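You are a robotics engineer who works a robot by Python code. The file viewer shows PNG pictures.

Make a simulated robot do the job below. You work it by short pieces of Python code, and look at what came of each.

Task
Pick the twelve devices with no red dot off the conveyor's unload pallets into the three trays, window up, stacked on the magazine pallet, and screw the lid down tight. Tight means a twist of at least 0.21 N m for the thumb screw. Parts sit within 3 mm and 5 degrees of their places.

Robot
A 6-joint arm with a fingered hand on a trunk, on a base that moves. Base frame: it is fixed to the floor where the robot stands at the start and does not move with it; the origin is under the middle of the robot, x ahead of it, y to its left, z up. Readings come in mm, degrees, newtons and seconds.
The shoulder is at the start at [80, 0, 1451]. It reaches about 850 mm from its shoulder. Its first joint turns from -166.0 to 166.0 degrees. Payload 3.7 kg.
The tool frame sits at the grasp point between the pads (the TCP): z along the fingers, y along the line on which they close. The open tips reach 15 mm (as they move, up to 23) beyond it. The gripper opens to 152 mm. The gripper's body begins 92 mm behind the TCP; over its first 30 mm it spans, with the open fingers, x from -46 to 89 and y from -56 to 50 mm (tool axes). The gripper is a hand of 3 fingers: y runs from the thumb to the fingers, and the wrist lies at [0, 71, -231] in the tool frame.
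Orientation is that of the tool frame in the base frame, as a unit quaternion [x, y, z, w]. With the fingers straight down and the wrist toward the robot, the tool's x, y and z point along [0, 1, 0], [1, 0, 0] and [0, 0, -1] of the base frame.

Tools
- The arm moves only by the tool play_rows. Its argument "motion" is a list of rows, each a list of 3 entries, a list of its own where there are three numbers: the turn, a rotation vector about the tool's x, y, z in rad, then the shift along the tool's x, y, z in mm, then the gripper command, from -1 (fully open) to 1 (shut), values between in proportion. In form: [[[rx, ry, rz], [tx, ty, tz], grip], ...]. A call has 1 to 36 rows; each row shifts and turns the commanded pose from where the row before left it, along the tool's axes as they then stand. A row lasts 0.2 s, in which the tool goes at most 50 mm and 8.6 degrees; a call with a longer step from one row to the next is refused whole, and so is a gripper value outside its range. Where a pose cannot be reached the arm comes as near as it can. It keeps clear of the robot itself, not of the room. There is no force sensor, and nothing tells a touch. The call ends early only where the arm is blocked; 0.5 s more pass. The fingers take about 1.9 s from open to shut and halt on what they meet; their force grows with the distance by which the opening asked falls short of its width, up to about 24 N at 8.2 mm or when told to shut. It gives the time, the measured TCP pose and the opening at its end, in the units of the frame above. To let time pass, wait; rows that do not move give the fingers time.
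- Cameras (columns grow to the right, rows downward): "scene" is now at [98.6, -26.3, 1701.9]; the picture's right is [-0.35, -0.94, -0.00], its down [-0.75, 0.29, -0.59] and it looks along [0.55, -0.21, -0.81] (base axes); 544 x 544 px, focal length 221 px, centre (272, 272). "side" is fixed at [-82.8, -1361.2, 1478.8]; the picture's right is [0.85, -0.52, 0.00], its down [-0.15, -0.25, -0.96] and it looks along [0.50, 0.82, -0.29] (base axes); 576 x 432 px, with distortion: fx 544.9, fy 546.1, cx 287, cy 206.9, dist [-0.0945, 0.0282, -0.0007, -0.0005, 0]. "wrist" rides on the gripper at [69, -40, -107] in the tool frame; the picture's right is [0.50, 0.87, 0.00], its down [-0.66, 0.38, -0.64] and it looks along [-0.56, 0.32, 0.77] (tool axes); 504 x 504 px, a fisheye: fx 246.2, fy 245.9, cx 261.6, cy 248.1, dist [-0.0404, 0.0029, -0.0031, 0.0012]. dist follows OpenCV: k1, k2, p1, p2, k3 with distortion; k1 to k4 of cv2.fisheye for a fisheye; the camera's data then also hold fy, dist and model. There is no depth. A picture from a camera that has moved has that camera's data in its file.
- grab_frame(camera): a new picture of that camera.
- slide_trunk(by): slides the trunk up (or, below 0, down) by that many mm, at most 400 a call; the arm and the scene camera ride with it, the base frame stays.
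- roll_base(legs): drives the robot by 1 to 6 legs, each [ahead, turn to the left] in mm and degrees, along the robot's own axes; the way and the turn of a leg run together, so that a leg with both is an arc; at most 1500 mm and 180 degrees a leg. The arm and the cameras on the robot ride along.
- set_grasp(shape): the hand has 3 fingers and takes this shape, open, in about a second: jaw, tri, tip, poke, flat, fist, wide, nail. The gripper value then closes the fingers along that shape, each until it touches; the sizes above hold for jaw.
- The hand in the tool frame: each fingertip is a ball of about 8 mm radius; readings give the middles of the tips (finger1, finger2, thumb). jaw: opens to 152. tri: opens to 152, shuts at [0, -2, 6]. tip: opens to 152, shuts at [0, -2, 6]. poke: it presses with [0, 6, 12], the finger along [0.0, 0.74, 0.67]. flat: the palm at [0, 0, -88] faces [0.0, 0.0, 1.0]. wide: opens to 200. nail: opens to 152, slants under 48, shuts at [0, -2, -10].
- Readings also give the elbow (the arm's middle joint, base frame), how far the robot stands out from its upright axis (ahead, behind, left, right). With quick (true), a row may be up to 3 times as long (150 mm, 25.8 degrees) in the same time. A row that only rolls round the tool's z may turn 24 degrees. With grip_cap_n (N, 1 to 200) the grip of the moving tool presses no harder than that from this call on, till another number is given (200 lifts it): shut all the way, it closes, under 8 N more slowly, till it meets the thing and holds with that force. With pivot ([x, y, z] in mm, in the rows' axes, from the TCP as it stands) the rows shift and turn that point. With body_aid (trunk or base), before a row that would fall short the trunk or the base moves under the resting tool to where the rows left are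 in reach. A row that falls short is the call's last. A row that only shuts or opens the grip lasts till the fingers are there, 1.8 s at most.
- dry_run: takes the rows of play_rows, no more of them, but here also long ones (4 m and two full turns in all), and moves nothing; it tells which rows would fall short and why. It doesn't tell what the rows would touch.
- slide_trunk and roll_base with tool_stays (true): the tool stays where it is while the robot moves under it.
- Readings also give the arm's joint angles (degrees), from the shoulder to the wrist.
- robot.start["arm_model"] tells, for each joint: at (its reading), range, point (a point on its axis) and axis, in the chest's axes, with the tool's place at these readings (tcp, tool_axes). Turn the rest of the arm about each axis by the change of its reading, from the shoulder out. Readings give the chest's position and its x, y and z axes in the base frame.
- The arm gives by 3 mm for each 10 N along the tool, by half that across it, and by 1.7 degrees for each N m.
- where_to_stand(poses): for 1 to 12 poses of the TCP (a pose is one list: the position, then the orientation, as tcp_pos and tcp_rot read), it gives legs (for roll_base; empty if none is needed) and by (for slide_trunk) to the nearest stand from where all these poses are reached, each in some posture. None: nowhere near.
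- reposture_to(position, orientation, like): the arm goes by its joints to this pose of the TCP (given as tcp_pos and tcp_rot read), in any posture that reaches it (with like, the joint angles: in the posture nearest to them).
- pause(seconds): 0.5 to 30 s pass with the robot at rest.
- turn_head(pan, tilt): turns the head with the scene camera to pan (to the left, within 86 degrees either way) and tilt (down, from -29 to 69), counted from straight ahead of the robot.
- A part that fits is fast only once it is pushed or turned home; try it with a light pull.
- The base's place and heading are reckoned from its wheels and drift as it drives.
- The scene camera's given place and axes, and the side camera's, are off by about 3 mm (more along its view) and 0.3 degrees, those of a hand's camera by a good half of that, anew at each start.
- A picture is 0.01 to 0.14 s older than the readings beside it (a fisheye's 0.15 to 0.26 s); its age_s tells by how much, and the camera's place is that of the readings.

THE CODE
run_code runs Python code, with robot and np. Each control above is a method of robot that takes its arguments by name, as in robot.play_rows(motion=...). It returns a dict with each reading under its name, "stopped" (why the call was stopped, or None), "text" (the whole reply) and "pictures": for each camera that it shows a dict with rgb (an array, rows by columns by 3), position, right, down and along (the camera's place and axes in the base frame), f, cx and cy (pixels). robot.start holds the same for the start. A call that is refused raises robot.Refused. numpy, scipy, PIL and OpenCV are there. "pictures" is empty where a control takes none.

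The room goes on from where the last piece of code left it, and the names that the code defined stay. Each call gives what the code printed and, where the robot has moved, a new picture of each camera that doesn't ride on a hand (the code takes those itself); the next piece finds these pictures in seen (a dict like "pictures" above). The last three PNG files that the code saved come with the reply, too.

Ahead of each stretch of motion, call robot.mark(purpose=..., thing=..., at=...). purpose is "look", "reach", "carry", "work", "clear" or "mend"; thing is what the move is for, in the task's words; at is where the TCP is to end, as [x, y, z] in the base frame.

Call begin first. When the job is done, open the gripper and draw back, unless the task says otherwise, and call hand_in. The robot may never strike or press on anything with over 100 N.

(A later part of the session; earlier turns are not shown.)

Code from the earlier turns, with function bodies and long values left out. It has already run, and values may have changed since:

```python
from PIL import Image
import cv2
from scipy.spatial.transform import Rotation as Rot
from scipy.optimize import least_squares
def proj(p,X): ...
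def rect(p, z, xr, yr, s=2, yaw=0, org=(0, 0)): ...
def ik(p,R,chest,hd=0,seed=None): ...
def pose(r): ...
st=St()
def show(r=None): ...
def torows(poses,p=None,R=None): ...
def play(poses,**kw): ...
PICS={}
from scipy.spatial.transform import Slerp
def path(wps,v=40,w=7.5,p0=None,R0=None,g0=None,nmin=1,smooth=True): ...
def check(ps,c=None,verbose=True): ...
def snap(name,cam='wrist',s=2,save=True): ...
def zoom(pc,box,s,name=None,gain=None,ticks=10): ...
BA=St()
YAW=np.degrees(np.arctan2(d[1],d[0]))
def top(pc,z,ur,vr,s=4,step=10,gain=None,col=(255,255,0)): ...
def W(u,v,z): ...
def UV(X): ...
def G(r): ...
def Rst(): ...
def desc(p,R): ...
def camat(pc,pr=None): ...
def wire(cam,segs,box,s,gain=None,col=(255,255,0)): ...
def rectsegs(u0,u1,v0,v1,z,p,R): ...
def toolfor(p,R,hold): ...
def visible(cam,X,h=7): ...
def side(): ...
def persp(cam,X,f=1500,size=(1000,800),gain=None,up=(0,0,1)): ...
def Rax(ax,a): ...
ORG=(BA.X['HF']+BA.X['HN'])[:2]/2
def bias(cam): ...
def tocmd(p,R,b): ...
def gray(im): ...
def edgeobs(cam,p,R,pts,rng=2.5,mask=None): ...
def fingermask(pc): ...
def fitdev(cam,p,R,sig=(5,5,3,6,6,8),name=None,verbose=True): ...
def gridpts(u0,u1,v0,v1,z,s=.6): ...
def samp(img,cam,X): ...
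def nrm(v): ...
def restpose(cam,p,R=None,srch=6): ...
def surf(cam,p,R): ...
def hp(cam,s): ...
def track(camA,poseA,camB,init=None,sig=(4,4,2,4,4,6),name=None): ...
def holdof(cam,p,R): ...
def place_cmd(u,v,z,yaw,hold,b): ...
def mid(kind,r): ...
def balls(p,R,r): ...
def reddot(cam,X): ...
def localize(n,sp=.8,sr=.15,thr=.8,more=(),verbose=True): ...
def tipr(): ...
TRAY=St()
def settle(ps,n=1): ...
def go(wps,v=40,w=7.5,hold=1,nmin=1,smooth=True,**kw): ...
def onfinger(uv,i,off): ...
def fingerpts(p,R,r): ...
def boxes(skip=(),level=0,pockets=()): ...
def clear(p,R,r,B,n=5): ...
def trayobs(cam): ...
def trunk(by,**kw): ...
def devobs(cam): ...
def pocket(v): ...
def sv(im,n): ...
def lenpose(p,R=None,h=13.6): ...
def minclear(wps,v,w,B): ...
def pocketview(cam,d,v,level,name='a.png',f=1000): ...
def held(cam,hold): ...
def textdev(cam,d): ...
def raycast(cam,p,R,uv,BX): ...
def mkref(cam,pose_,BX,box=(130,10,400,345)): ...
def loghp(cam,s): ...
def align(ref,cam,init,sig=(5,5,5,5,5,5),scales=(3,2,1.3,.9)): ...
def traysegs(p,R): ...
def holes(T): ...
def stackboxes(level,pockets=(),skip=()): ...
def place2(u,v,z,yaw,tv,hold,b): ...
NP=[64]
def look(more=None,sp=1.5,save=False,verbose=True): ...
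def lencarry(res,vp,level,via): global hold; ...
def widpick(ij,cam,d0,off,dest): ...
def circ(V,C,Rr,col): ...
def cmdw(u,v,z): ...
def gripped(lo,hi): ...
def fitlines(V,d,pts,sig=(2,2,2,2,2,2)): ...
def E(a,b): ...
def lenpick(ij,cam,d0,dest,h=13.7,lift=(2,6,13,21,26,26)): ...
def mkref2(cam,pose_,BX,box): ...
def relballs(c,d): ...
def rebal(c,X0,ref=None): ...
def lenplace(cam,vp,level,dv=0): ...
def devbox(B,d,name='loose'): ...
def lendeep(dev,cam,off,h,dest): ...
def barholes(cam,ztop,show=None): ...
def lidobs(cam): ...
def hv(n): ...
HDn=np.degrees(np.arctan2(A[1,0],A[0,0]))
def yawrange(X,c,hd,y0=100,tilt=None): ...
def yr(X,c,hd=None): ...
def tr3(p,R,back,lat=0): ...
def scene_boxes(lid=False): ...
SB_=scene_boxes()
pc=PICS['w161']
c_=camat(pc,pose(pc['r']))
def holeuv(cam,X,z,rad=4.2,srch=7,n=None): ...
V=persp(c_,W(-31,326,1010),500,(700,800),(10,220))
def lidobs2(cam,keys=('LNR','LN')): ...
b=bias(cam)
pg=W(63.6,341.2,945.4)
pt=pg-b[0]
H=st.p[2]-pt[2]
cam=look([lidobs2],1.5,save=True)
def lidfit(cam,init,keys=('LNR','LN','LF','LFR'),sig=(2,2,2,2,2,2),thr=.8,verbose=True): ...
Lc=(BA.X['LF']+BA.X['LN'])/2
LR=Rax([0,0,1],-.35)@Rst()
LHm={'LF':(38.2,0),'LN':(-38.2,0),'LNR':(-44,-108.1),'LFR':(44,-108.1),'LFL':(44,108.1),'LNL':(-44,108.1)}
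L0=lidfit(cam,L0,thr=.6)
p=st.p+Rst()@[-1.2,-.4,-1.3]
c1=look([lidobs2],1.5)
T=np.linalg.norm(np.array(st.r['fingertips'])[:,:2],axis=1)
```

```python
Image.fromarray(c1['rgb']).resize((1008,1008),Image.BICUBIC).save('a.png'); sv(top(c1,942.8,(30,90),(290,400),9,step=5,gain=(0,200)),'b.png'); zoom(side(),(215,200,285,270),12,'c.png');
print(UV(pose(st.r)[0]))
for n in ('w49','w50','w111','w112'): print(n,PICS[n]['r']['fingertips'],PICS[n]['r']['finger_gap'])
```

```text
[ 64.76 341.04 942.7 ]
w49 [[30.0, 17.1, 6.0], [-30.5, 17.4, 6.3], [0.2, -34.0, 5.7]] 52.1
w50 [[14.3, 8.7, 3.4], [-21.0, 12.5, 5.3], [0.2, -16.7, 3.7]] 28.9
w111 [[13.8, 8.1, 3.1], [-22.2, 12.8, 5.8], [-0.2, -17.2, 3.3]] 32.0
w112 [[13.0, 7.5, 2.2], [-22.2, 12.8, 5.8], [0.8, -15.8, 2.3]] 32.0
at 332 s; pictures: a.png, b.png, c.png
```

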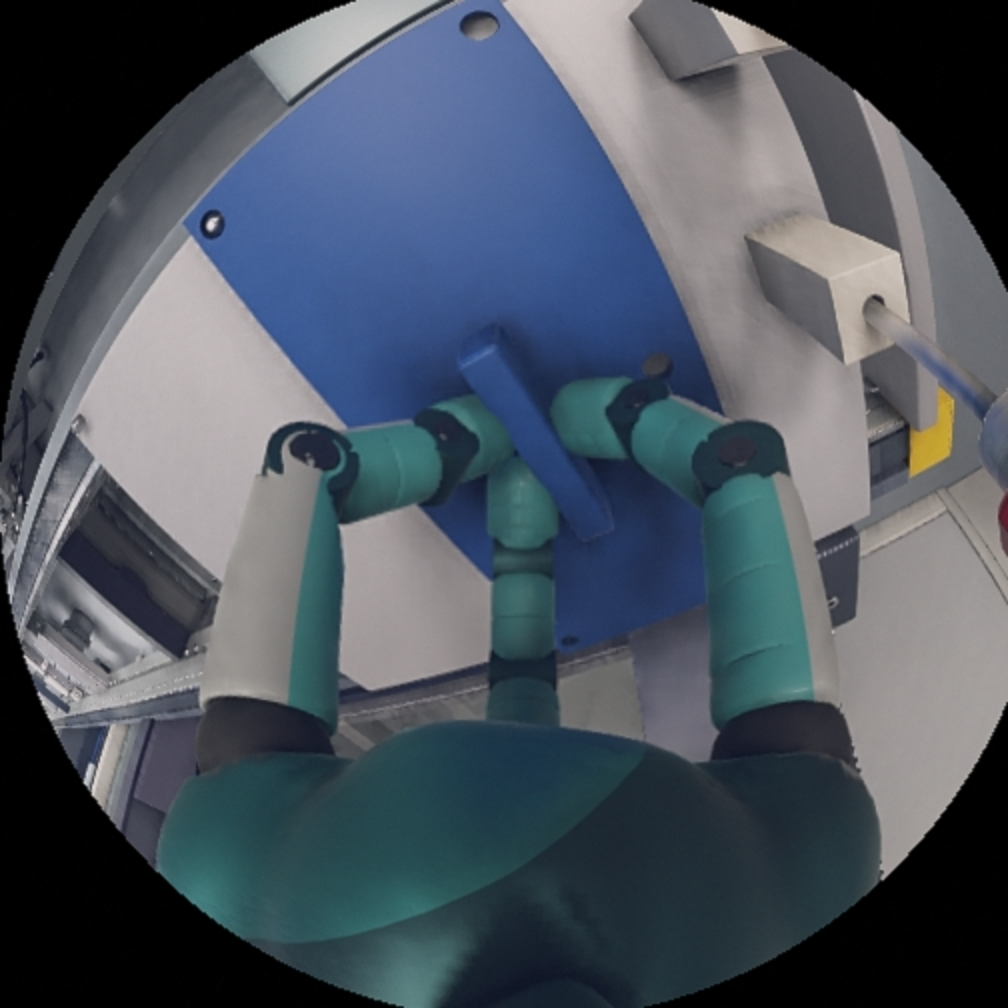

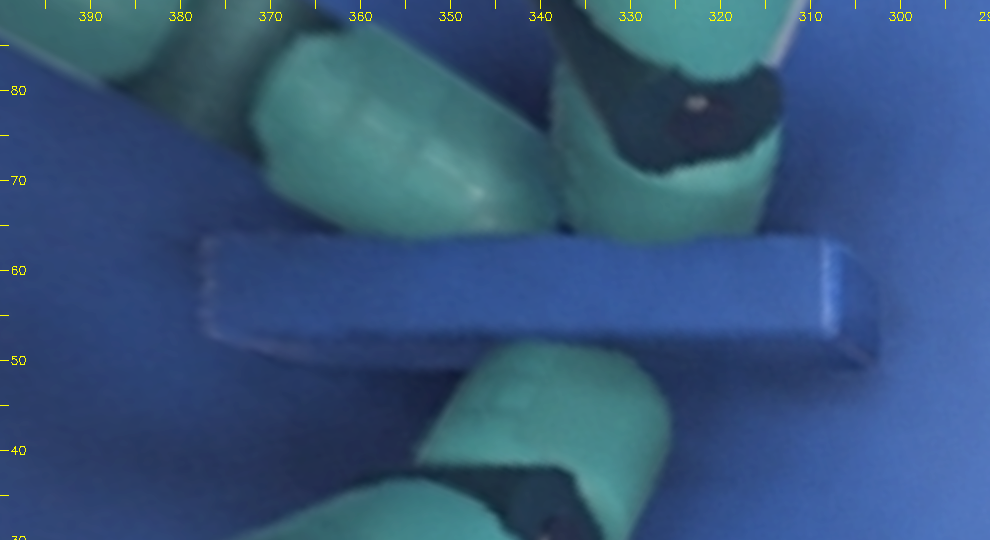

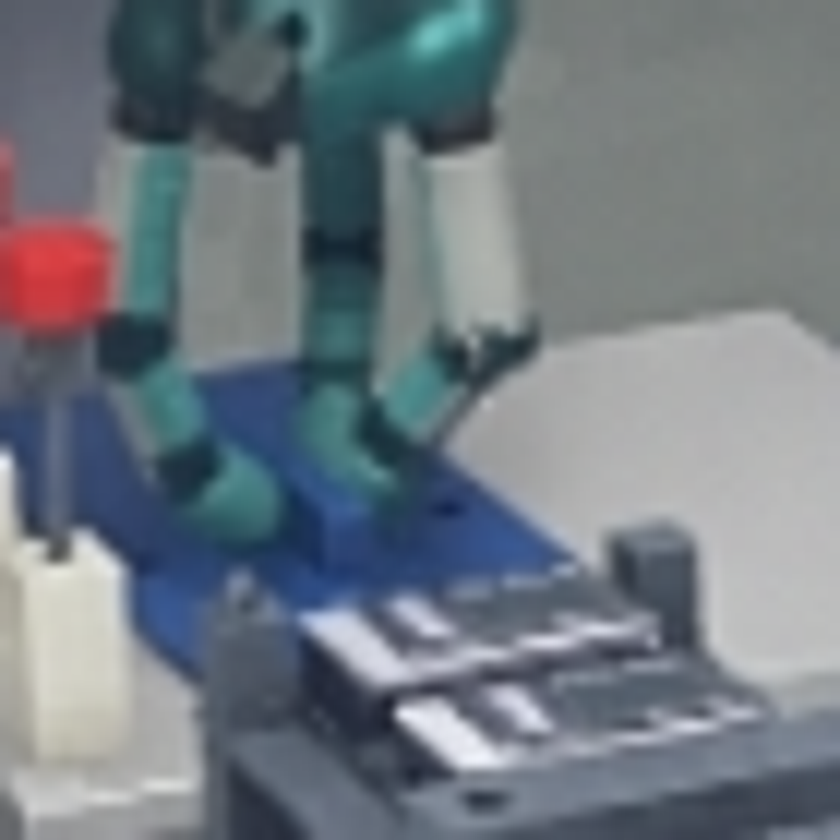

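```python
L0=(Lc,LR); hl=holdof(c1,*L0); print(UV(lidfit(c1,L0,keys=('LNR','LN'))[0])); robot.mark(purpose='carry',thing='lid',at=W(6,0,1032).tolist())
p=st.p.copy(); play([(p+[0,0,d],st.R,st.g) for d in (2,5,9,14,18,20,20)]); show(); tipr()
def rawlook(save=False):
    NP[0]+=1; n='w%d'%NP[0]; pc=snap(n,save=save); c=camat(pc,pose(pc['r'])); c['tool']=pose(pc['r']); BA.cam[n]=c; print(n); return c
c2=rawlook(True); L1=lidfit(c2,held(c2,hl),keys=('LNR','LN','LF','LFR','LFL')); print(holdof(c2,*L1)[0],hl[0])
def lidsegs(p,R):
    S=rectsegs(-51.8,51.8,-116.5,116.5,0,p,R)+rectsegs(-5.4,5.4,-35,35,18.6,p,R)
    for k,(a,c) in LHm.items():
        t=np.linspace(0,2*np.pi,13); P_=np.c_[a+4.3*np.cos(t),c+4.3*np.sin(t),0*t]@R.T+p; S+=list(zip(P_[:-1],P_[1:]))
    return S
sv(wire(c2,lidsegs(*L1),(60,0,400,360),3),'a.png'); sv(wire(c1,lidsegs(*L0),(60,0,400,360),3),'b.png')
```

```text
lid uvz [ 58.25 341.23 924.31] rot(u,v,z) [ 0.    0.   -0.35] dx [-0.17 -0.    0.    0.    0.   -0.  ] [('LNR', 0.96), ('LN', 0.93)] [-0. -0. -0.  0.]
[ 58.25 341.23 924.31]
t 333.7 tcp [548.9 -70.3 963.9] yaw 114.8 z [-0.  0. -1.] err [-0.58 -0.28 -1.55] [ 0.2   0.16 -0.04] gap 14.2 stop None
  q [-49.1, 41.1, 0.0, 46.1, -37.5, -100.9, -72.1] chest [81.8, -368.0, 1475.5] tips [[16.0, 9.3, 6.4], [-8.1, 4.4, 2.6], [0.0, -8.6, 2.9]]
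   t 333.7 gap 14.2 r [18.51  9.22  8.6 ] z [6.4 2.6 2.9]
w164
lid uvz [ 57.28 342.22 942.94] rot(u,v,z) [-1.28 -5.11  0.49] dx [-0.28 -0.28 -0.9  -1.31 -5.1   0.63] [('LNR', 0.98), ('LN', 0.89), ('LFR', 0.95)] [-0.  -0.1 -0.   0.1  0.1  0. ]
[ 5.65  3.24 20.98] [ 5.26  3.34 20.08]
at 334 s; pictures: scene, side, w164.png, a.png, b.png
```

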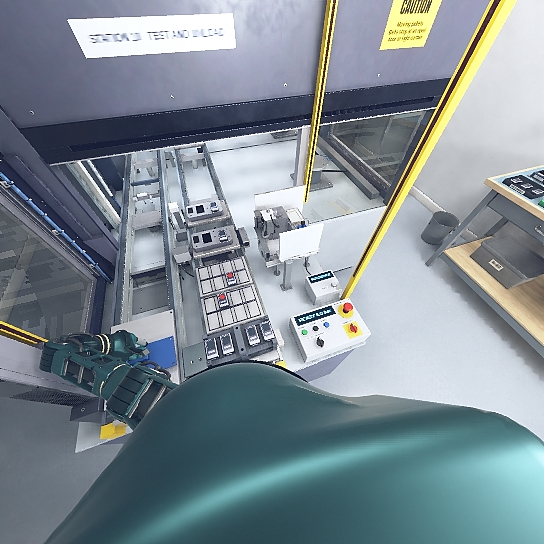

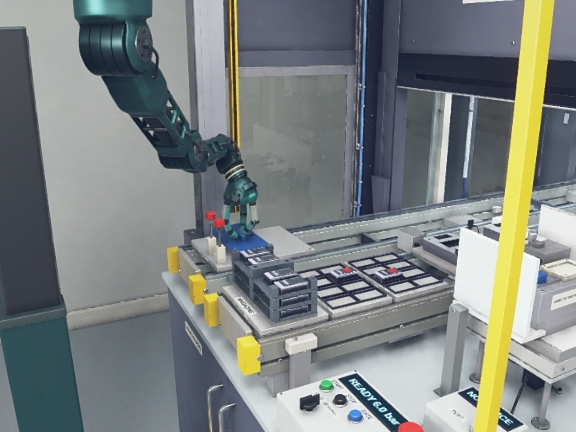

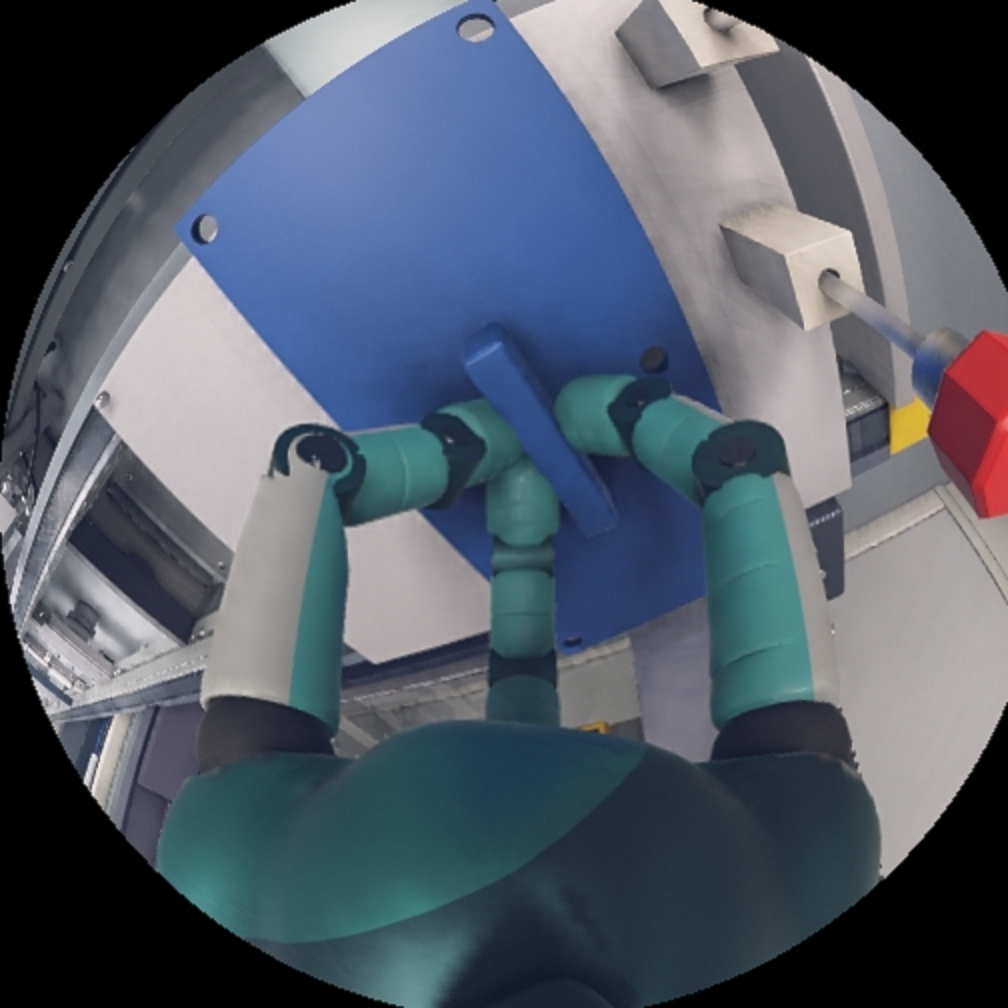

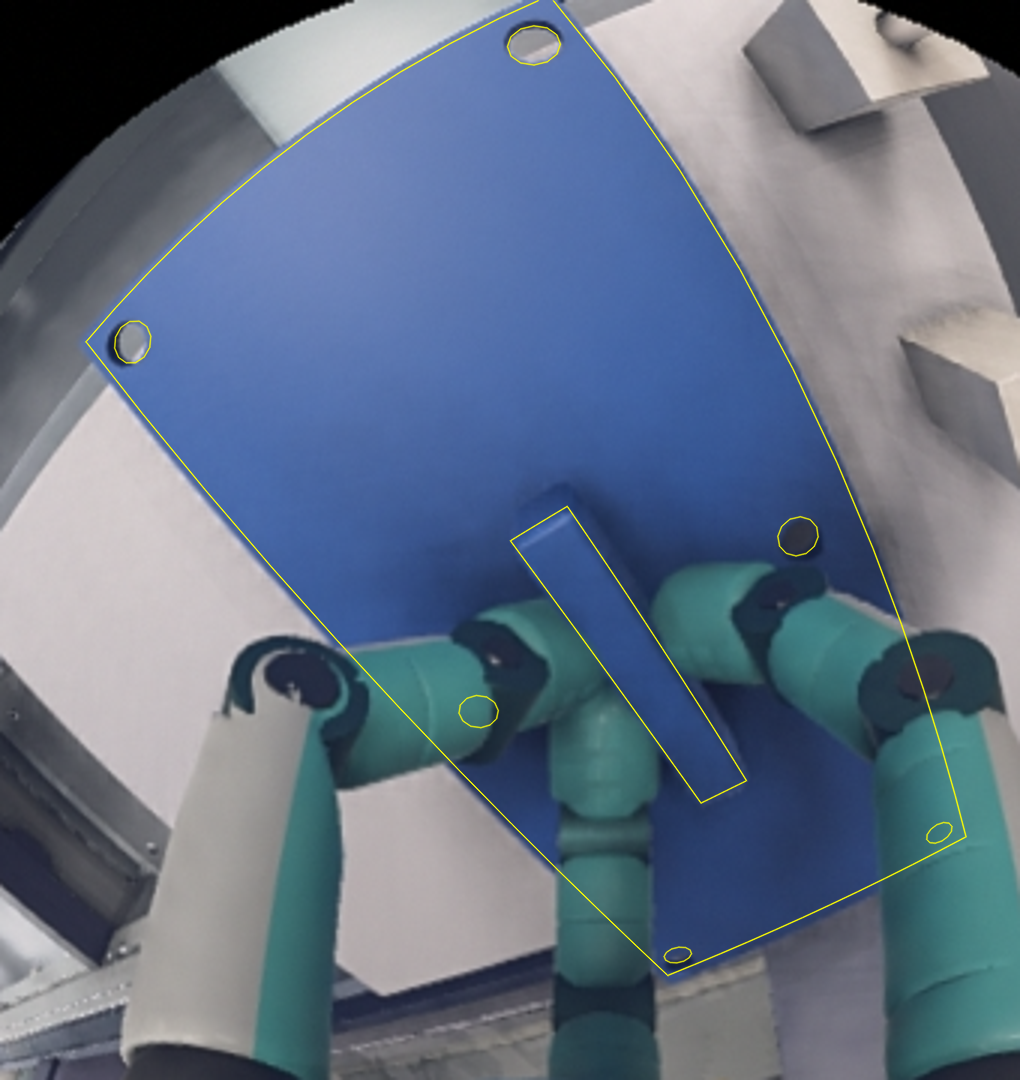

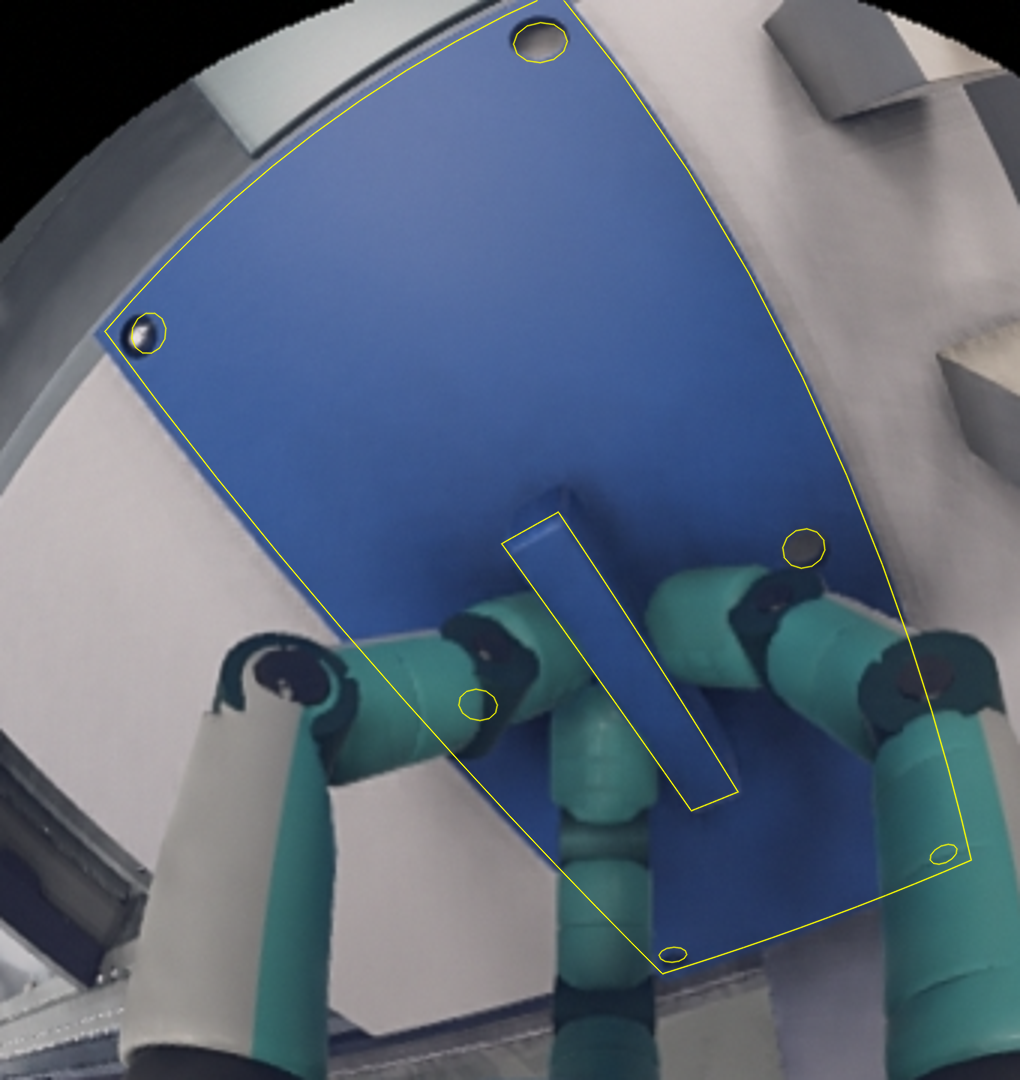

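```python
def blueness(cam):
    im=cv2.GaussianBlur(cam['rgb'].astype(np.float32),(0,0),.6); return (im[...,2]-im[...,0])/(im.sum(2)+25)
def lidedges(cam,p,R,a,c,srch=5):
    B=blueness(cam); im=cv2.GaussianBlur(cam['rgb'].astype(np.float32),(0,0),.6); Gn=(im[...,1]-im[...,2])/(im.sum(2)+25); D=im[...,2]-im[...,0]; out=[]
    mask=cv2.dilate(fingermask(cam).astype(np.uint8),np.ones((3,3),np.uint8)).astype(np.float32)
    for ax,sg,rng in((0,1,np.arange(-110,111,4)),(0,-1,np.arange(-110,111,4)),(1,1,np.arange(-46,47,3)),(1,-1,np.arange(-46,47,3))):
        for t in rng:
            X=np.array([sg*a,t,0.]) if ax==0 else np.array([t,sg*c,0.]); n=np.zeros(3); n[ax]=sg
            u0,u1=proj(cam,np.array([X,X+n])@R.T+p); tt=proj(cam,(X+np.array([n[1],n[0],0]))@R.T+p)[0]-u0; nn=np.array([-tt[1],tt[0]]); nn/=np.linalg.norm(nn); nn*=np.sign(nn@(u1-u0))
            if np.hypot(*(u0-[261.6,248.1]))>255 or u0[1]<6: continue
            s=np.arange(-srch,srch+.01,.25); P_=(u0+s[:,None]*nn).astype(np.float32); rm=lambda I:cv2.remap(I,P_[:,:1],P_[:,1:],cv2.INTER_LINEAR).ravel()
            if rm(mask).max()>.3 or rm(Gn).max()>.03: continue
            v=rm(B); hi_,lo_=v[:4].mean(),v[-4:].mean()
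            if hi_<.15 or hi_-lo_<.12: continue
            v=rm(D); hi_,lo_=np.median(v[:8]),np.median(v[-6:])
            if hi_-lo_<15: continue
            k=np.argmax((v<(hi_+lo_)/2)&(s>-srch+1)); out.append((ax,sg,t,u0+nn*(s[k]-.125),nn))
    return out
def lidfit2(cam,init,dims=None,sig=(2,2,2,3,3,2),free=False,keys=('LNR','LN','LFR'),verbose=True):
    p0,R0=init; a,c=LD if dims is None else dims; x=np.zeros(8)
    mk=lambda x:(p0+Rst()@x[:3],Rot.from_rotvec(Rst()@np.radians(x[3:6])).as_matrix()@R0)
    for it,srch in enumerate((7,4,4)):
        E_=lidedges(cam,*mk(x),a+x[6],c+x[7],srch)
        def f(x):
            p,R=mk(x); X=np.array([[e[1]*(a+x[6]),e[2],0] if e[0]==0 else [e[2],e[1]*(c+x[7]),0] for e in E_]); uv=proj(cam,X@R.T+p)
            return np.r_[((uv-np.array([e[3] for e in E_]))*np.array([e[4] for e in E_])).sum(1)/.6,x[:6]/np.array(sig),x[6:]/(3 if free else .01)]
        r=least_squares(f,x,loss='soft_l1'); x=r.x
    if verbose: print('lid2',desc(*mk(x)),'dims',(a+x[6]).round(2),(c+x[7]).round(2),[(ax,sg,sum(e[0]==ax and e[1]==sg for e in E_)) for ax in(0,1) for sg in(1,-1)],'rms %.2f'%(r.fun[:-8].std()*.6))
    return mk(x)
LD=(52.3,117)
for n in ('w161','w162','w163'): lidfit2(BA.cam[n],L0,sig=(2,2,.01,.01,.01,2),free=True)
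for n in ('w161','w162','w163'): lidfit2(BA.cam[n],L0,sig=(2,2,.01,2,2,2),free=True)
L2=lidfit2(c2,L1,free=False)
```

```text
lid2 uvz [ 58.49 341.94 924.31] rot(u,v,z) [-0.   -0.   -0.22] dims 52.61 118.49 [(0, 1, 30), (0, -1, 34), (1, 1, 27), (1, -1, 31)] rms 0.12
lid2 uvz [ 58.55 341.68 924.31] rot(u,v,z) [-0.   -0.   -0.22] dims 52.66 118.35 [(0, 1, 32), (0, -1, 31), (1, 1, 24), (1, -1, 16)] rms 0.14
lid2 uvz [ 59.06 342.16 924.31] rot(u,v,z) [-0.   -0.   -0.16] dims 53.22 119.4 [(0, 1, 30), (0, -1, 32), (1, 1, 22), (1, -1, 13)] rms 0.21
lid2 uvz [ 58.43 342.02 924.31] rot(u,v,z) [-0.05 -0.21 -0.22] dims 52.56 118.56 [(0, 1, 30), (0, -1, 34), (1, 1, 27), (1, -1, 31)] rms 0.11
lid2 uvz [ 58.49 341.9  924.31] rot(u,v,z) [-0.12 -0.21 -0.26] dims 52.58 118.42 [(0, 1, 32), (0, -1, 31), (1, 1, 24), (1, -1, 17)] rms 0.13
lid2 uvz [ 58.64 342.42 924.31] rot(u,v,z) [-0.16 -1.1  -0.19] dims 52.9 119.3 [(0, 1, 30), (0, -1, 32), (1, 1, 22), (1, -1, 13)] rms 0.17
lid2 uvz [ 56.91 341.68 945.02] rot(u,v,z) [-0.57 -5.63  0.66] dims 52.3 117.0 [(0, 1, 30), (0, -1, 33), (1, 1, 22), (1, -1, 28)] rms 0.20
at 334 s; pictures: none, as the robot has not moved
```

```python
LD=(52.6,118.45); L2=lidfit2(c2,L1); hl=holdof(c2,*L2); print(hl[0]); ctop=np.array(st.r['chest position'])
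b=(np.array([-.6,-.6,-1.5]),np.eye(3)); Rtray=Rax([0,0,1],TRAY.yaw)@Rst()
for hov,pit in ((18,0),(18,-1),(4,0)):
    pt,Rt=tocmd(*toolfor(W(*TRAY.c,TRAY.top+hov),Rax([0,1,0],pit)@Rtray,hl),b); q,e=ik(pt,Rt,ctop,HDn,np.radians([0,0,0,120,-40,-100,-120])); print(hov,pit,UV(pt),round(e,1),np.degrees(q).round(1))
pt,Rt=tocmd(*toolfor(W(*TRAY.c,TRAY.top+19),Rtray,hl),b)
wps=[(W(92,330,990),None,None),(W(135,270,1036),None,None),(W(115,160,1054),None,None),(W(40,35,1055),Slerp([0,1],Rot.from_matrix([st.R,Rt]))(.5).as_matrix(),None),(pt,Rt,None)]; v=[22,32,38,35,18]
ps=path(wps,v,3); e,Q,EL=check(ps)
gl=np.array([[a,c,-5] for a in np.linspace(-52.6,52.6,15) for c in np.linspace(-118.5,118.5,30)])
def lidclear(p,R,B):
    X=UV(gl@(R@hl[1]).T+p+R@hl[0]); return min((round(float(np.linalg.norm(np.maximum(0,np.maximum(np.array(lo)-X,X-np.array(hi))),axis=1).min()),1),k) for k,(lo,hi) in B.items())
print([lidclear(p_+b[0],R_,SB_) for p_,R_,g_ in ps]); print(Q[:,5].round())
```

```text
lid2 uvz [ 57.15 342.93 943.88] rot(u,v,z) [-0.87 -5.72  0.61] dims 52.6 118.45 [(0, 1, 30), (0, -1, 34), (1, 1, 22), (1, -1, 28)] rms 0.14
[ 5.41  3.92 20.04]
18 0 [   8.8    -0.55 1046.13] 0.0 [  -8.2    6.5    0.   123.1  -39.3 -114.2 -132.4]
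18 -1 [   8.46   -0.55 1046.28] 0.0 [  -8.4    5.9    0.   123.9  -39.3 -113.6 -131.8]
4 0 [   8.8    -0.55 1032.13] 0.0 [  -8.2    5.3    0.   121.2  -38.5 -111.7 -130.2]
rows 16 maxerr 0.0 qmin [ -49.    7.    0.   45.  -44. -115. -133.] qmax [  -8.   43.    0.  123.  -38. -101.  -73.] lowest elbow [ 235. -367. 1141.]
[(29.6, 's2holder'), (42.0, 's2holder'), (58.0, 's2holder'), (70.5, 'stack'), (50.8, 'post11'), (29.9, 'post11'), (22.8, 'post11'), (17.8, 'post11'), (15.8, 'post11'), (16.9, 'post11'), (18.2, 'bar'), (18.6, 'bar'), (17.8, 'pin-1'), (10.1, 'pin-1'), (8.1, 'pin-1'), (7.0, 'pin-1')]
[-101. -102. -103. -104. -106. -108. -110. -112. -112. -113. -114. -114. -115. -115. -114. -114.]
at 334 s; pictures: none, as the robot has not moved
```

```python
pt,Rt=tocmd(*toolfor(W(*TRAY.c,TRAY.top+17),Rax([0,1,0],-.3)@Rtray,hl),b)
wps=[(W(92,330,990),None,None),(W(138,270,1034),None,None),(W(118,160,1050),None,None),(W(42,35,1051),Slerp([0,1],Rot.from_matrix([st.R,Rt]))(.35).as_matrix(),None),(pt,Rt,None)]; v=[22,32,38,35,16]
ps=path(wps,v,3); e,Q,EL=check(ps); print([lidclear(p_+b[0],R_,SB_)[0] for p_,R_,g_ in ps],Q[:,5].round(1)); print(robot.dry_run(motion=torows(ps))['text'][:200])
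if Q[:,5].min()>-114.4:
    go(wps,v,3); tipr(); cam=rawlook(True); L3=lidfit2(cam,held(cam,hl)); print(holdof(cam,*L3)[0])
    sv(wire(cam,lidsegs(*L3),(60,0,400,360),3,gain=(0,220)),'a.png'); zoom(side(),(220,225,335,325),9,'b.png');
```

```text
rows 16 maxerr 0.0 qmin [ -49.    6.    0.   46.  -43. -114. -132.] qmax [  -8.   43.    0.  123.  -38. -101.  -73.] lowest elbow [ 233. -367. 1140.]
[29.7, 42.3, 59.6, 69.1, 50.3, 30.1, 22.8, 15.3, 11.7, 13.1, 13.7, 13.9, 13.5, 6.0, 5.4, 4.8] [-101.1 -101.6 -102.6 -103.7 -105.3 -107.6 -109.8 -110.9 -111.7 -112.4 -112.8 -112.9 -113.3 -113.5 -113.7 -113.8]
every row is in reach
fingertips at the last pose, as now bent (base frame): [[444.0, -406.0, 1038.0], [469.0, -401.0, 1040.0], [467.0, -416.0, 1039.0]]
rows 17 maxerr 0.0 qmin [ -49.    6.    0.   46.  -43. -114. -132.] qmax [  -8.   43.    0.  123.  -38. -101.  -73.] lowest elbow [ 233. -367. 1140.]
t 337.2 tcp [ 463.1 -407.4 1041.8] yaw 113.9 z [-0.1   0.03 -0.99] err [-0.18 -0.7  -3.38] [ 0.29 -0.03  0.21] gap 15.3 stop None
  q [-7.7, 5.7, 0.0, 123.2, -38.7, -113.1, -132.1] chest [81.6, -368.4, 1475.5] tips [[16.0, 9.3, 6.4], [-8.1, 4.4, 2.6], [0.1, -9.0, 2.2]]
   t 337.2 gap 15.3 r [18.51  9.22  9.  ] z [6.4 2.6 2.2]
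w165
lid2 uvz [   0.45   -0.07 1022.61] rot(u,v,z) [-0.21 -0.08  0.13] dims 52.6 118.45 [(0, 1, 28), (0, -1, 34), (1, 1, 22), (1, -1, 29)] rms 0.14
[ 5.08  3.65 19.92]
at 337 s; pictures: scene, side, w165.png, a.png, b.png
```

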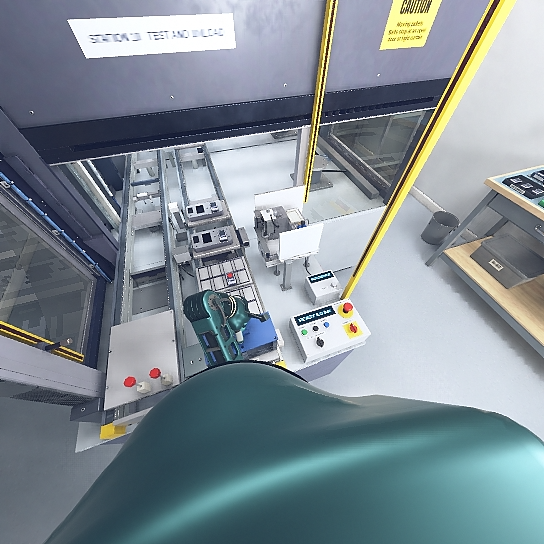

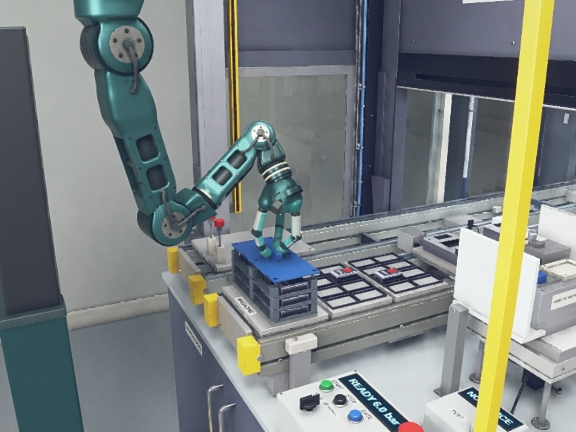

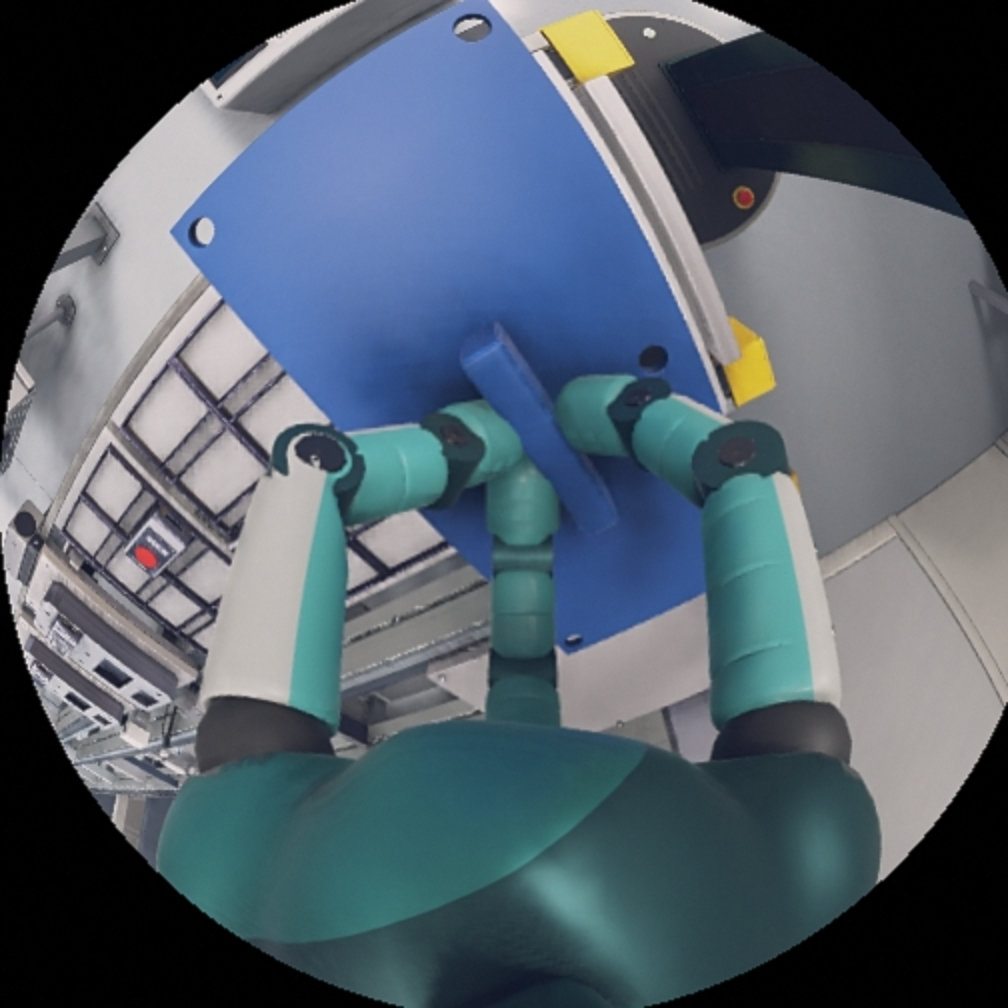

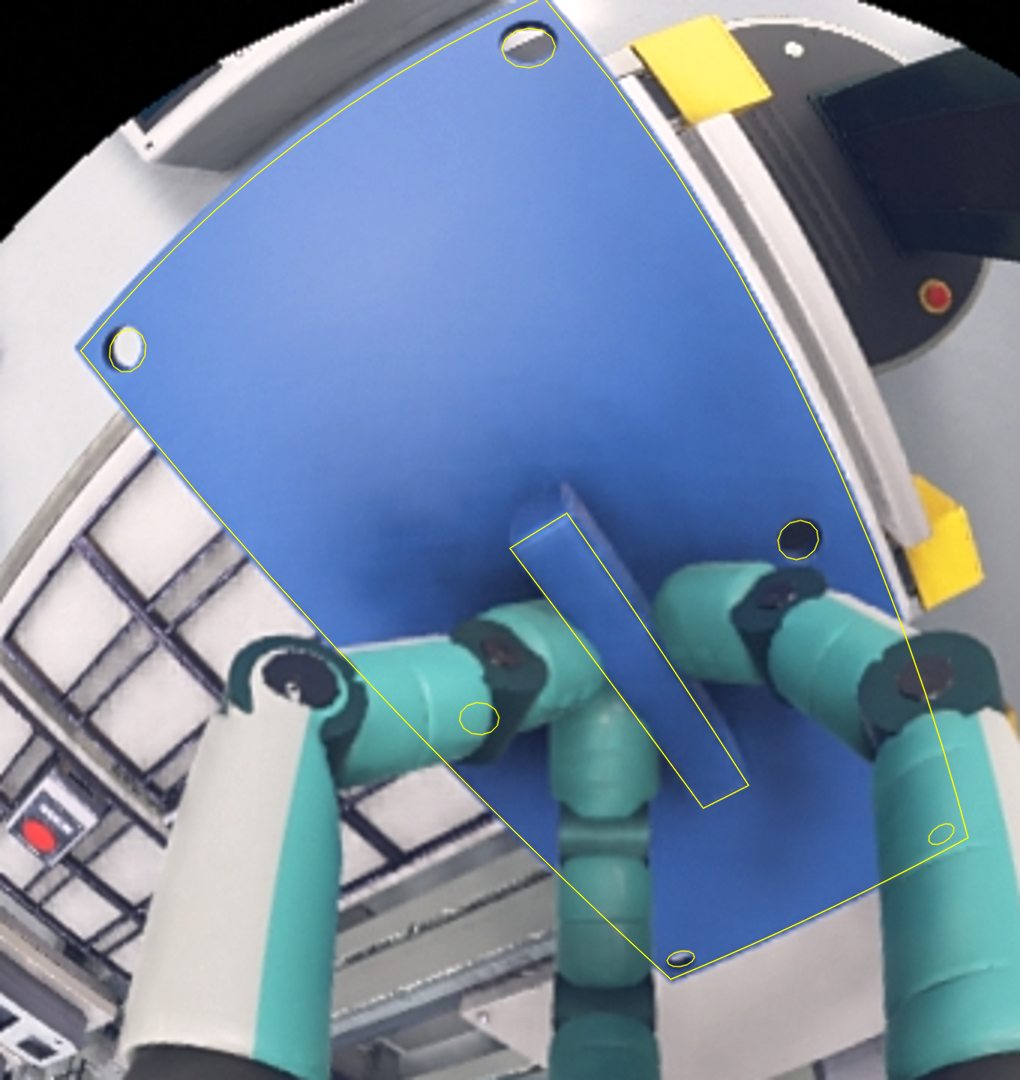

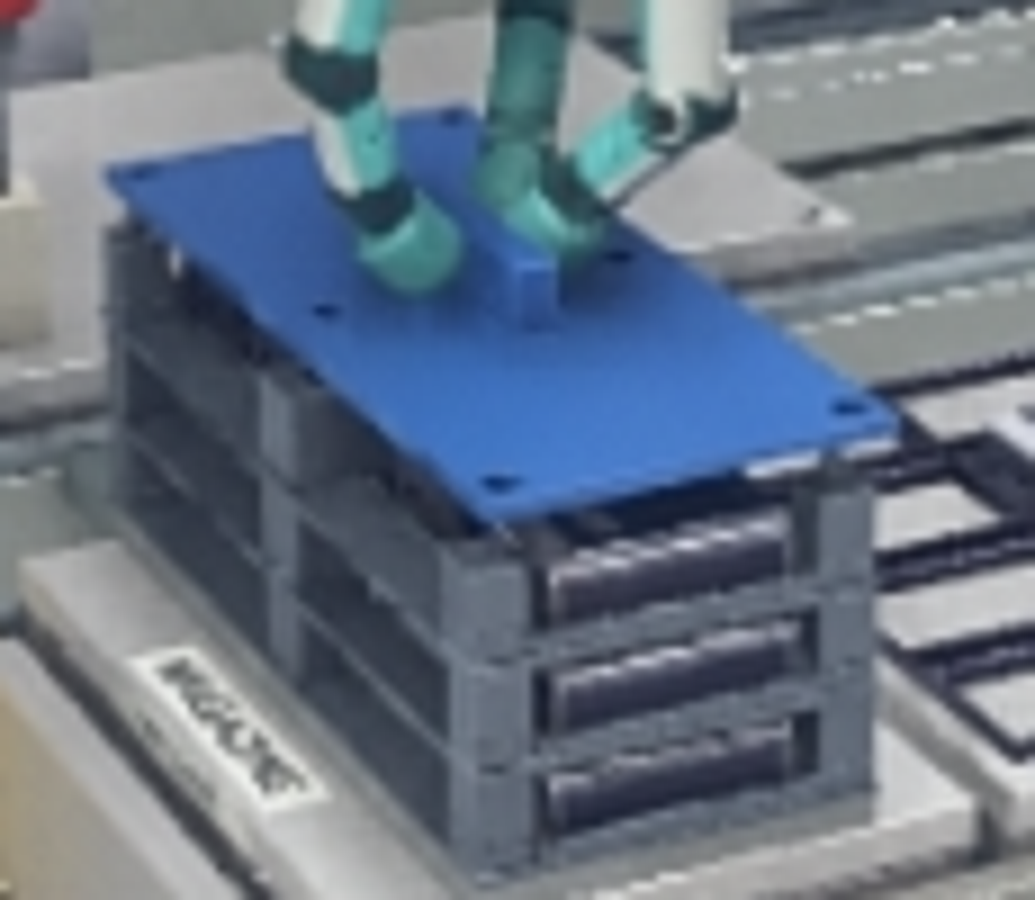

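```python
for n in ('w52','w53','w54','w113','w114','w115','w126','w127','w128','w138','w139','w140','w158','w159','w160'):
    if n in BA.cam and 'tool' in BA.cam[n]:
        p_,R_=pose(PICS[n]['r']); t=BA.cam[n]['tool']; print(n,UV(p_).round(),(Rst().T@(t[0]-p_)).round(2),np.degrees(Rot.from_matrix(t[1]@R_.T).as_rotvec()).round(2))
camL=localize('w165',sp=1.0,more=[devobs]); LD=(52.1,117.3); L3=lidfit2(camL,held(camL,hl)); lidfit(camL,L3,keys=('LNR','LN','LFR'),sig=(2,2,2,.1,.1,2))
sd_=side(); S=traysegs(W(*TRAY.c,TRAY.top),Rtray)+rectsegs(-52.1,52.1,-117.3,117.3,0,*L3)
for k in('LNR','LFR','LNL','LFL','LN','LF'):
    X=L3[0]+L3[1]@[*LHm[k],0]; S+=[(X-Rst()@[4,0,0],X+Rst()@[4,0,0]),(X-Rst()@[0,4,0],X+Rst()@[0,4,0])]
sv(wire(sd_,S,(226,230,326,300),13,gain=(0,220)),'a.png')
```

```text
w52 [ -2. -11. 994.] [-0.33  0.46  0.44] [ 0.02 -0.04  0.07]
w53 [  1. -11. 982.] [-0.56  0.42 -0.52] [0.   0.03 0.04]
w54 [  1.  -8. 982.] [-0.7   0.36 -0.7 ] [0.   0.04 0.07]
w113 [  -2.   -8. 1018.] [ 0.54 -0.33  1.63] [ 0.01 -0.13  0.04]
w114 [  -2.  -10. 1006.] [ 1.12 -0.92 -0.28] [-0.03  0.03 -0.  ]
w115 [   1.   -9. 1008.] [-0.86  1.22  0.05] [ 0.03 -0.    0.1 ]
w126 [  -1.  106. 1031.] [1.22 0.45 2.68] [-0.06  0.06  0.  ]
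w127 [  -1.  105. 1014.] [ 0.98  0.4  -1.56] [-0.18  0.08  0.1 ]
w128 [  -1.  104. 1012.] [ 2.86  1.44 -0.15] [ 0.   -0.   -0.01]
w138 [  -4.   61. 1020.] [2.57 0.06 0.52] [ 0.31 -0.03 -0.05]
w139 [  -1.   58. 1013.] [0.84 1.66 0.01] [ 0.    0.04 -0.05]
w140 [  -2.   58. 1014.] [ 0.91  0.74 -1.22] [ 0.02  0.08 -0.09]
w158 [  -0.  -26. 1024.] [ 0.63 -0.6  -0.31] [ 0.02 -0.1   0.12]
w159 [  -2.  -26. 1017.] [ 0.94 -0.2  -0.78] [0.02 0.17 0.11]
w160 [  -2.  -25. 1015.] [ 1.23 -0.82 -1.57] [0.03 0.19 0.11]
w165 loc [0. 0. 0. 0. 0. 0.] [] tool-cmd [-0.18 -0.7  -3.38] [ 0.29 -0.03  0.21]
lid2 uvz [   0.25   -0.79 1023.82] rot(u,v,z) [-0.19 -0.11  0.12] dims 52.1 117.3 [(0, 1, 28), (0, -1, 33), (1, 1, 22), (1, -1, 28)] rms 0.13
lid uvz [   0.51   -0.93 1022.19] rot(u,v,z) [-0.16 -0.08 -0.01] dx [ 0.27 -0.13 -1.63  0.03  0.03 -0.13] [('LNR', 0.95), ('LN', 0.87), ('LFR', 0.95)] [ 0.2  0.1 -0.  -0.2 -0.2  0.1]
at 337 s; pictures: a.png
```

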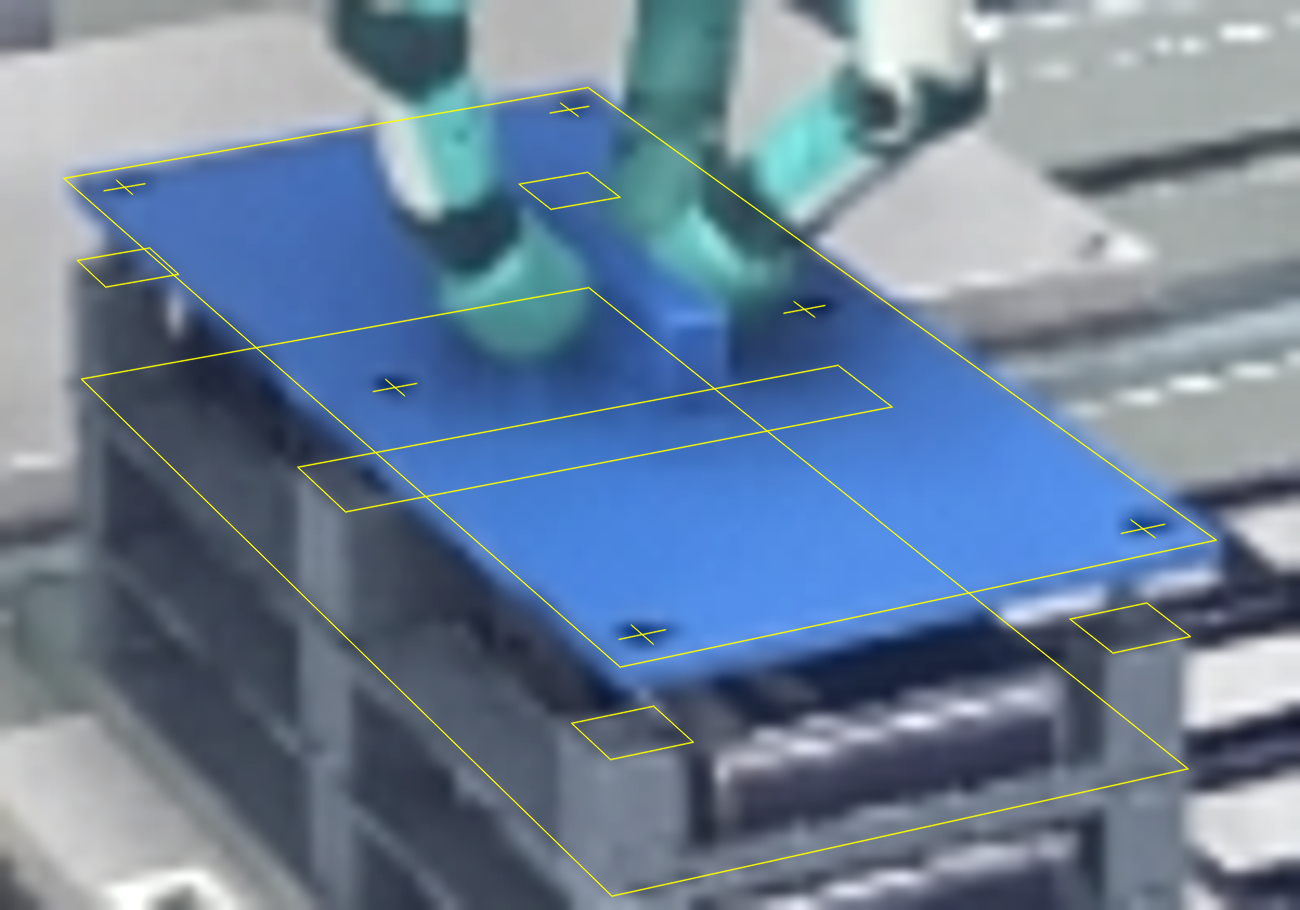

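```python
def sideavg(n=6):
    s=side(); s=dict(s); s['rgb']=np.mean([side()['rgb'].astype(float) for _ in range(n)],0).astype(np.float32); return s
sa=sideavg()
def vedge(cam,u,v,z0,z1,w=2.5):
    g=cam['rgb'].mean(2).astype(np.float32); s=np.arange(-w,w+.01,.1); prof=0
    for z in np.linspace(z0,z1,8):
        c=proj(cam,W(*TRAY.c,z)+Rtray@[u,v,0])[0]; prof=prof+cv2.remap(g,(c[0]+s)[:,None].astype(np.float32),np.full((len(s),1),c[1],np.float32),cv2.INTER_CUBIC).ravel()/8
    d=np.abs(np.gradient(prof)); d=np.maximum(d-d.max()*.5,0); return round(float((d*s).sum()/d.sum()),2),round(float(prof[0])),round(float(prof[-1]))
for nm,u,v in (('NR right',-36.7,-115.4),('FR right',50.7,-115.4),('FR left',36.7,-115.4),('NL left',-50.7,115.4),('NL right',-50.7,101),('bar l',-50.7,10.5),('bar r',-50.7,-10.5),('NR left',-50.7,-101)):
    print(nm,vedge(sa,u,v,990,1001,1.8))
for k in('LNR','LFR','LNL','LFL','LN','LF'):
    c=proj(sa,L3[0]+L3[1]@[*LHm[k],-.5])[0]; im=sa['rgb'][...,2]; Y,X=np.mgrid[:432,:576]; m=((X-c[0])/3.2)**2+((Y-c[1])/1.8)**2<1; bg=np.percentile(im[m],85); w_=np.clip(bg-im[m]-8,0,None); print(k,(np.array([(X[m]*w_).sum(),(Y[m]*w_).sum()])/w_.sum()-c).round(2))
print(np.diff(proj(sa,[W(0,0,1010),W(1,0,1010)]),axis=0),np.diff(proj(sa,[W(0,0,1010),W(0,1,1010)]),axis=0),np.diff(proj(sa,[W(0,0,1010),W(0,0,1011)]),axis=0))
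c_=BA.cam['w165']; uv=reddot(c_,BA.X['R2']); print(uv,proj(c_,BA.X['R2']))
sv(top(c_,924.1,(150,420),(-120,120),4,gain=(0,220)),'a.png')
```

```text
NR right (0.24, 111, 77)
FR right (-0.35, 109, 169)
FR left (-0.58, 59, 110)
NL left (-0.38, 167, 74)
NL right (-1.69, 95, 63)
bar l (-0.08, 68, 111)
bar r (0.05, 110, 71)
NR left (-0.98, 79, 114)
LNR [-0.04 -0.21]
LFR [ 0.5  -0.62]
LNL [-0.39 -0.42]
LFL [ 0.56 -0.68]
LN [ 0.17 -0.42]
LF [-0.35 -0.28]
[[ 0.41 -0.08]] [[-0.19 -0.16]] [[-0.   -0.42]]
None [[ 71.55 280.67]]
at 337 s; pictures: a.png
```

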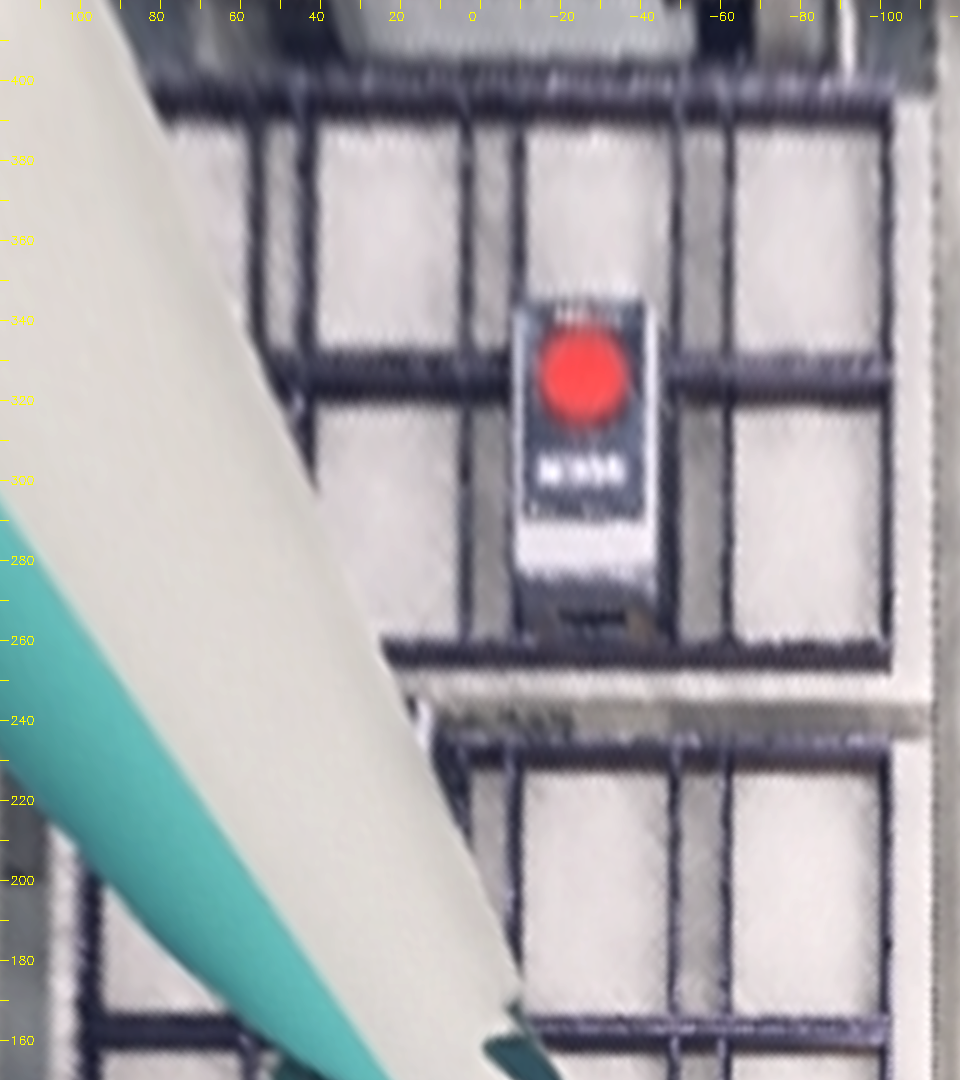

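```python
hl=holdof(camL,*L3); Q_=Rax([0,0,1],-.6)@Rax([0,1,0],.3); Lp=st.p+st.R@hl[0]; Rt=Q_@st.R; pt=Lp+Rst()@[-1.5,.9,-13.6]-Rt@hl[0]
ps=[(pt+[0,0,d],Rt,st.g) for d in (12.5,11,8.5,6,3.5,1.5,0,0)]; e,Q,EL=check(ps); print(Q[:,5].round(1))
play(ps); show(); tipr(); cam=rawlook(True); L4=lidfit2(cam,held(cam,hl)); print(holdof(cam,*L4)[0],hl[0],np.degrees(Rot.from_matrix(Rst().T@L4[1]@held(cam,hl)[1].T@Rst()).as_rotvec()))
sv(np.hstack([persp(cam,L4[0]+L4[1]@[*LHm[k],0],2400,(450,450),(0,220))['rgb'] for k in('LFR','LNR','LN')]),'a.png'); zoom(side(),(220,225,335,325),9,'b.png');
```

```text
rows 8 maxerr 0.0 qmin [  -8.    5.    0.  121.  -40. -114. -131.] qmax [  -8.    6.    0.  123.  -39. -112. -130.] lowest elbow [ 227. -368. 1139.]
[-114.3 -114.  -113.6 -113.1 -112.7 -112.3 -112.1 -112.1]
t 339.2 tcp [ 461.9 -407.2 1029.5] yaw 113.3 z [-0.1   0.03 -0.99] err [-0.05 -1.43 -2.03] [0.   0.22 0.25] gap 15.3 stop None
  q [-8.1, 4.9, 0.0, 121.1, -38.6, -111.7, -130.0] chest [81.2, -368.3, 1475.6] tips [[16.0, 9.3, 6.4], [-7.5, 4.7, 2.7], [0.3, -8.2, 2.5]]
   t 339.2 gap 15.3 r [18.51  8.85  8.21] z [6.4 2.7 2.5]
w166
lid2 uvz [  -1.27   -0.53 1011.84] rot(u,v,z) [ 0.05 -0.03 -0.41] dims 52.1 117.3 [(0, 1, 28), (0, -1, 33), (1, 1, 22), (1, -1, 29)] rms 0.14
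[ 5.75  3.45 18.49] [ 5.7   3.21 18.71] [ 0.54 -0.44  0.03]
at 339 s; pictures: scene, side, w166.png, a.png, b.png
```

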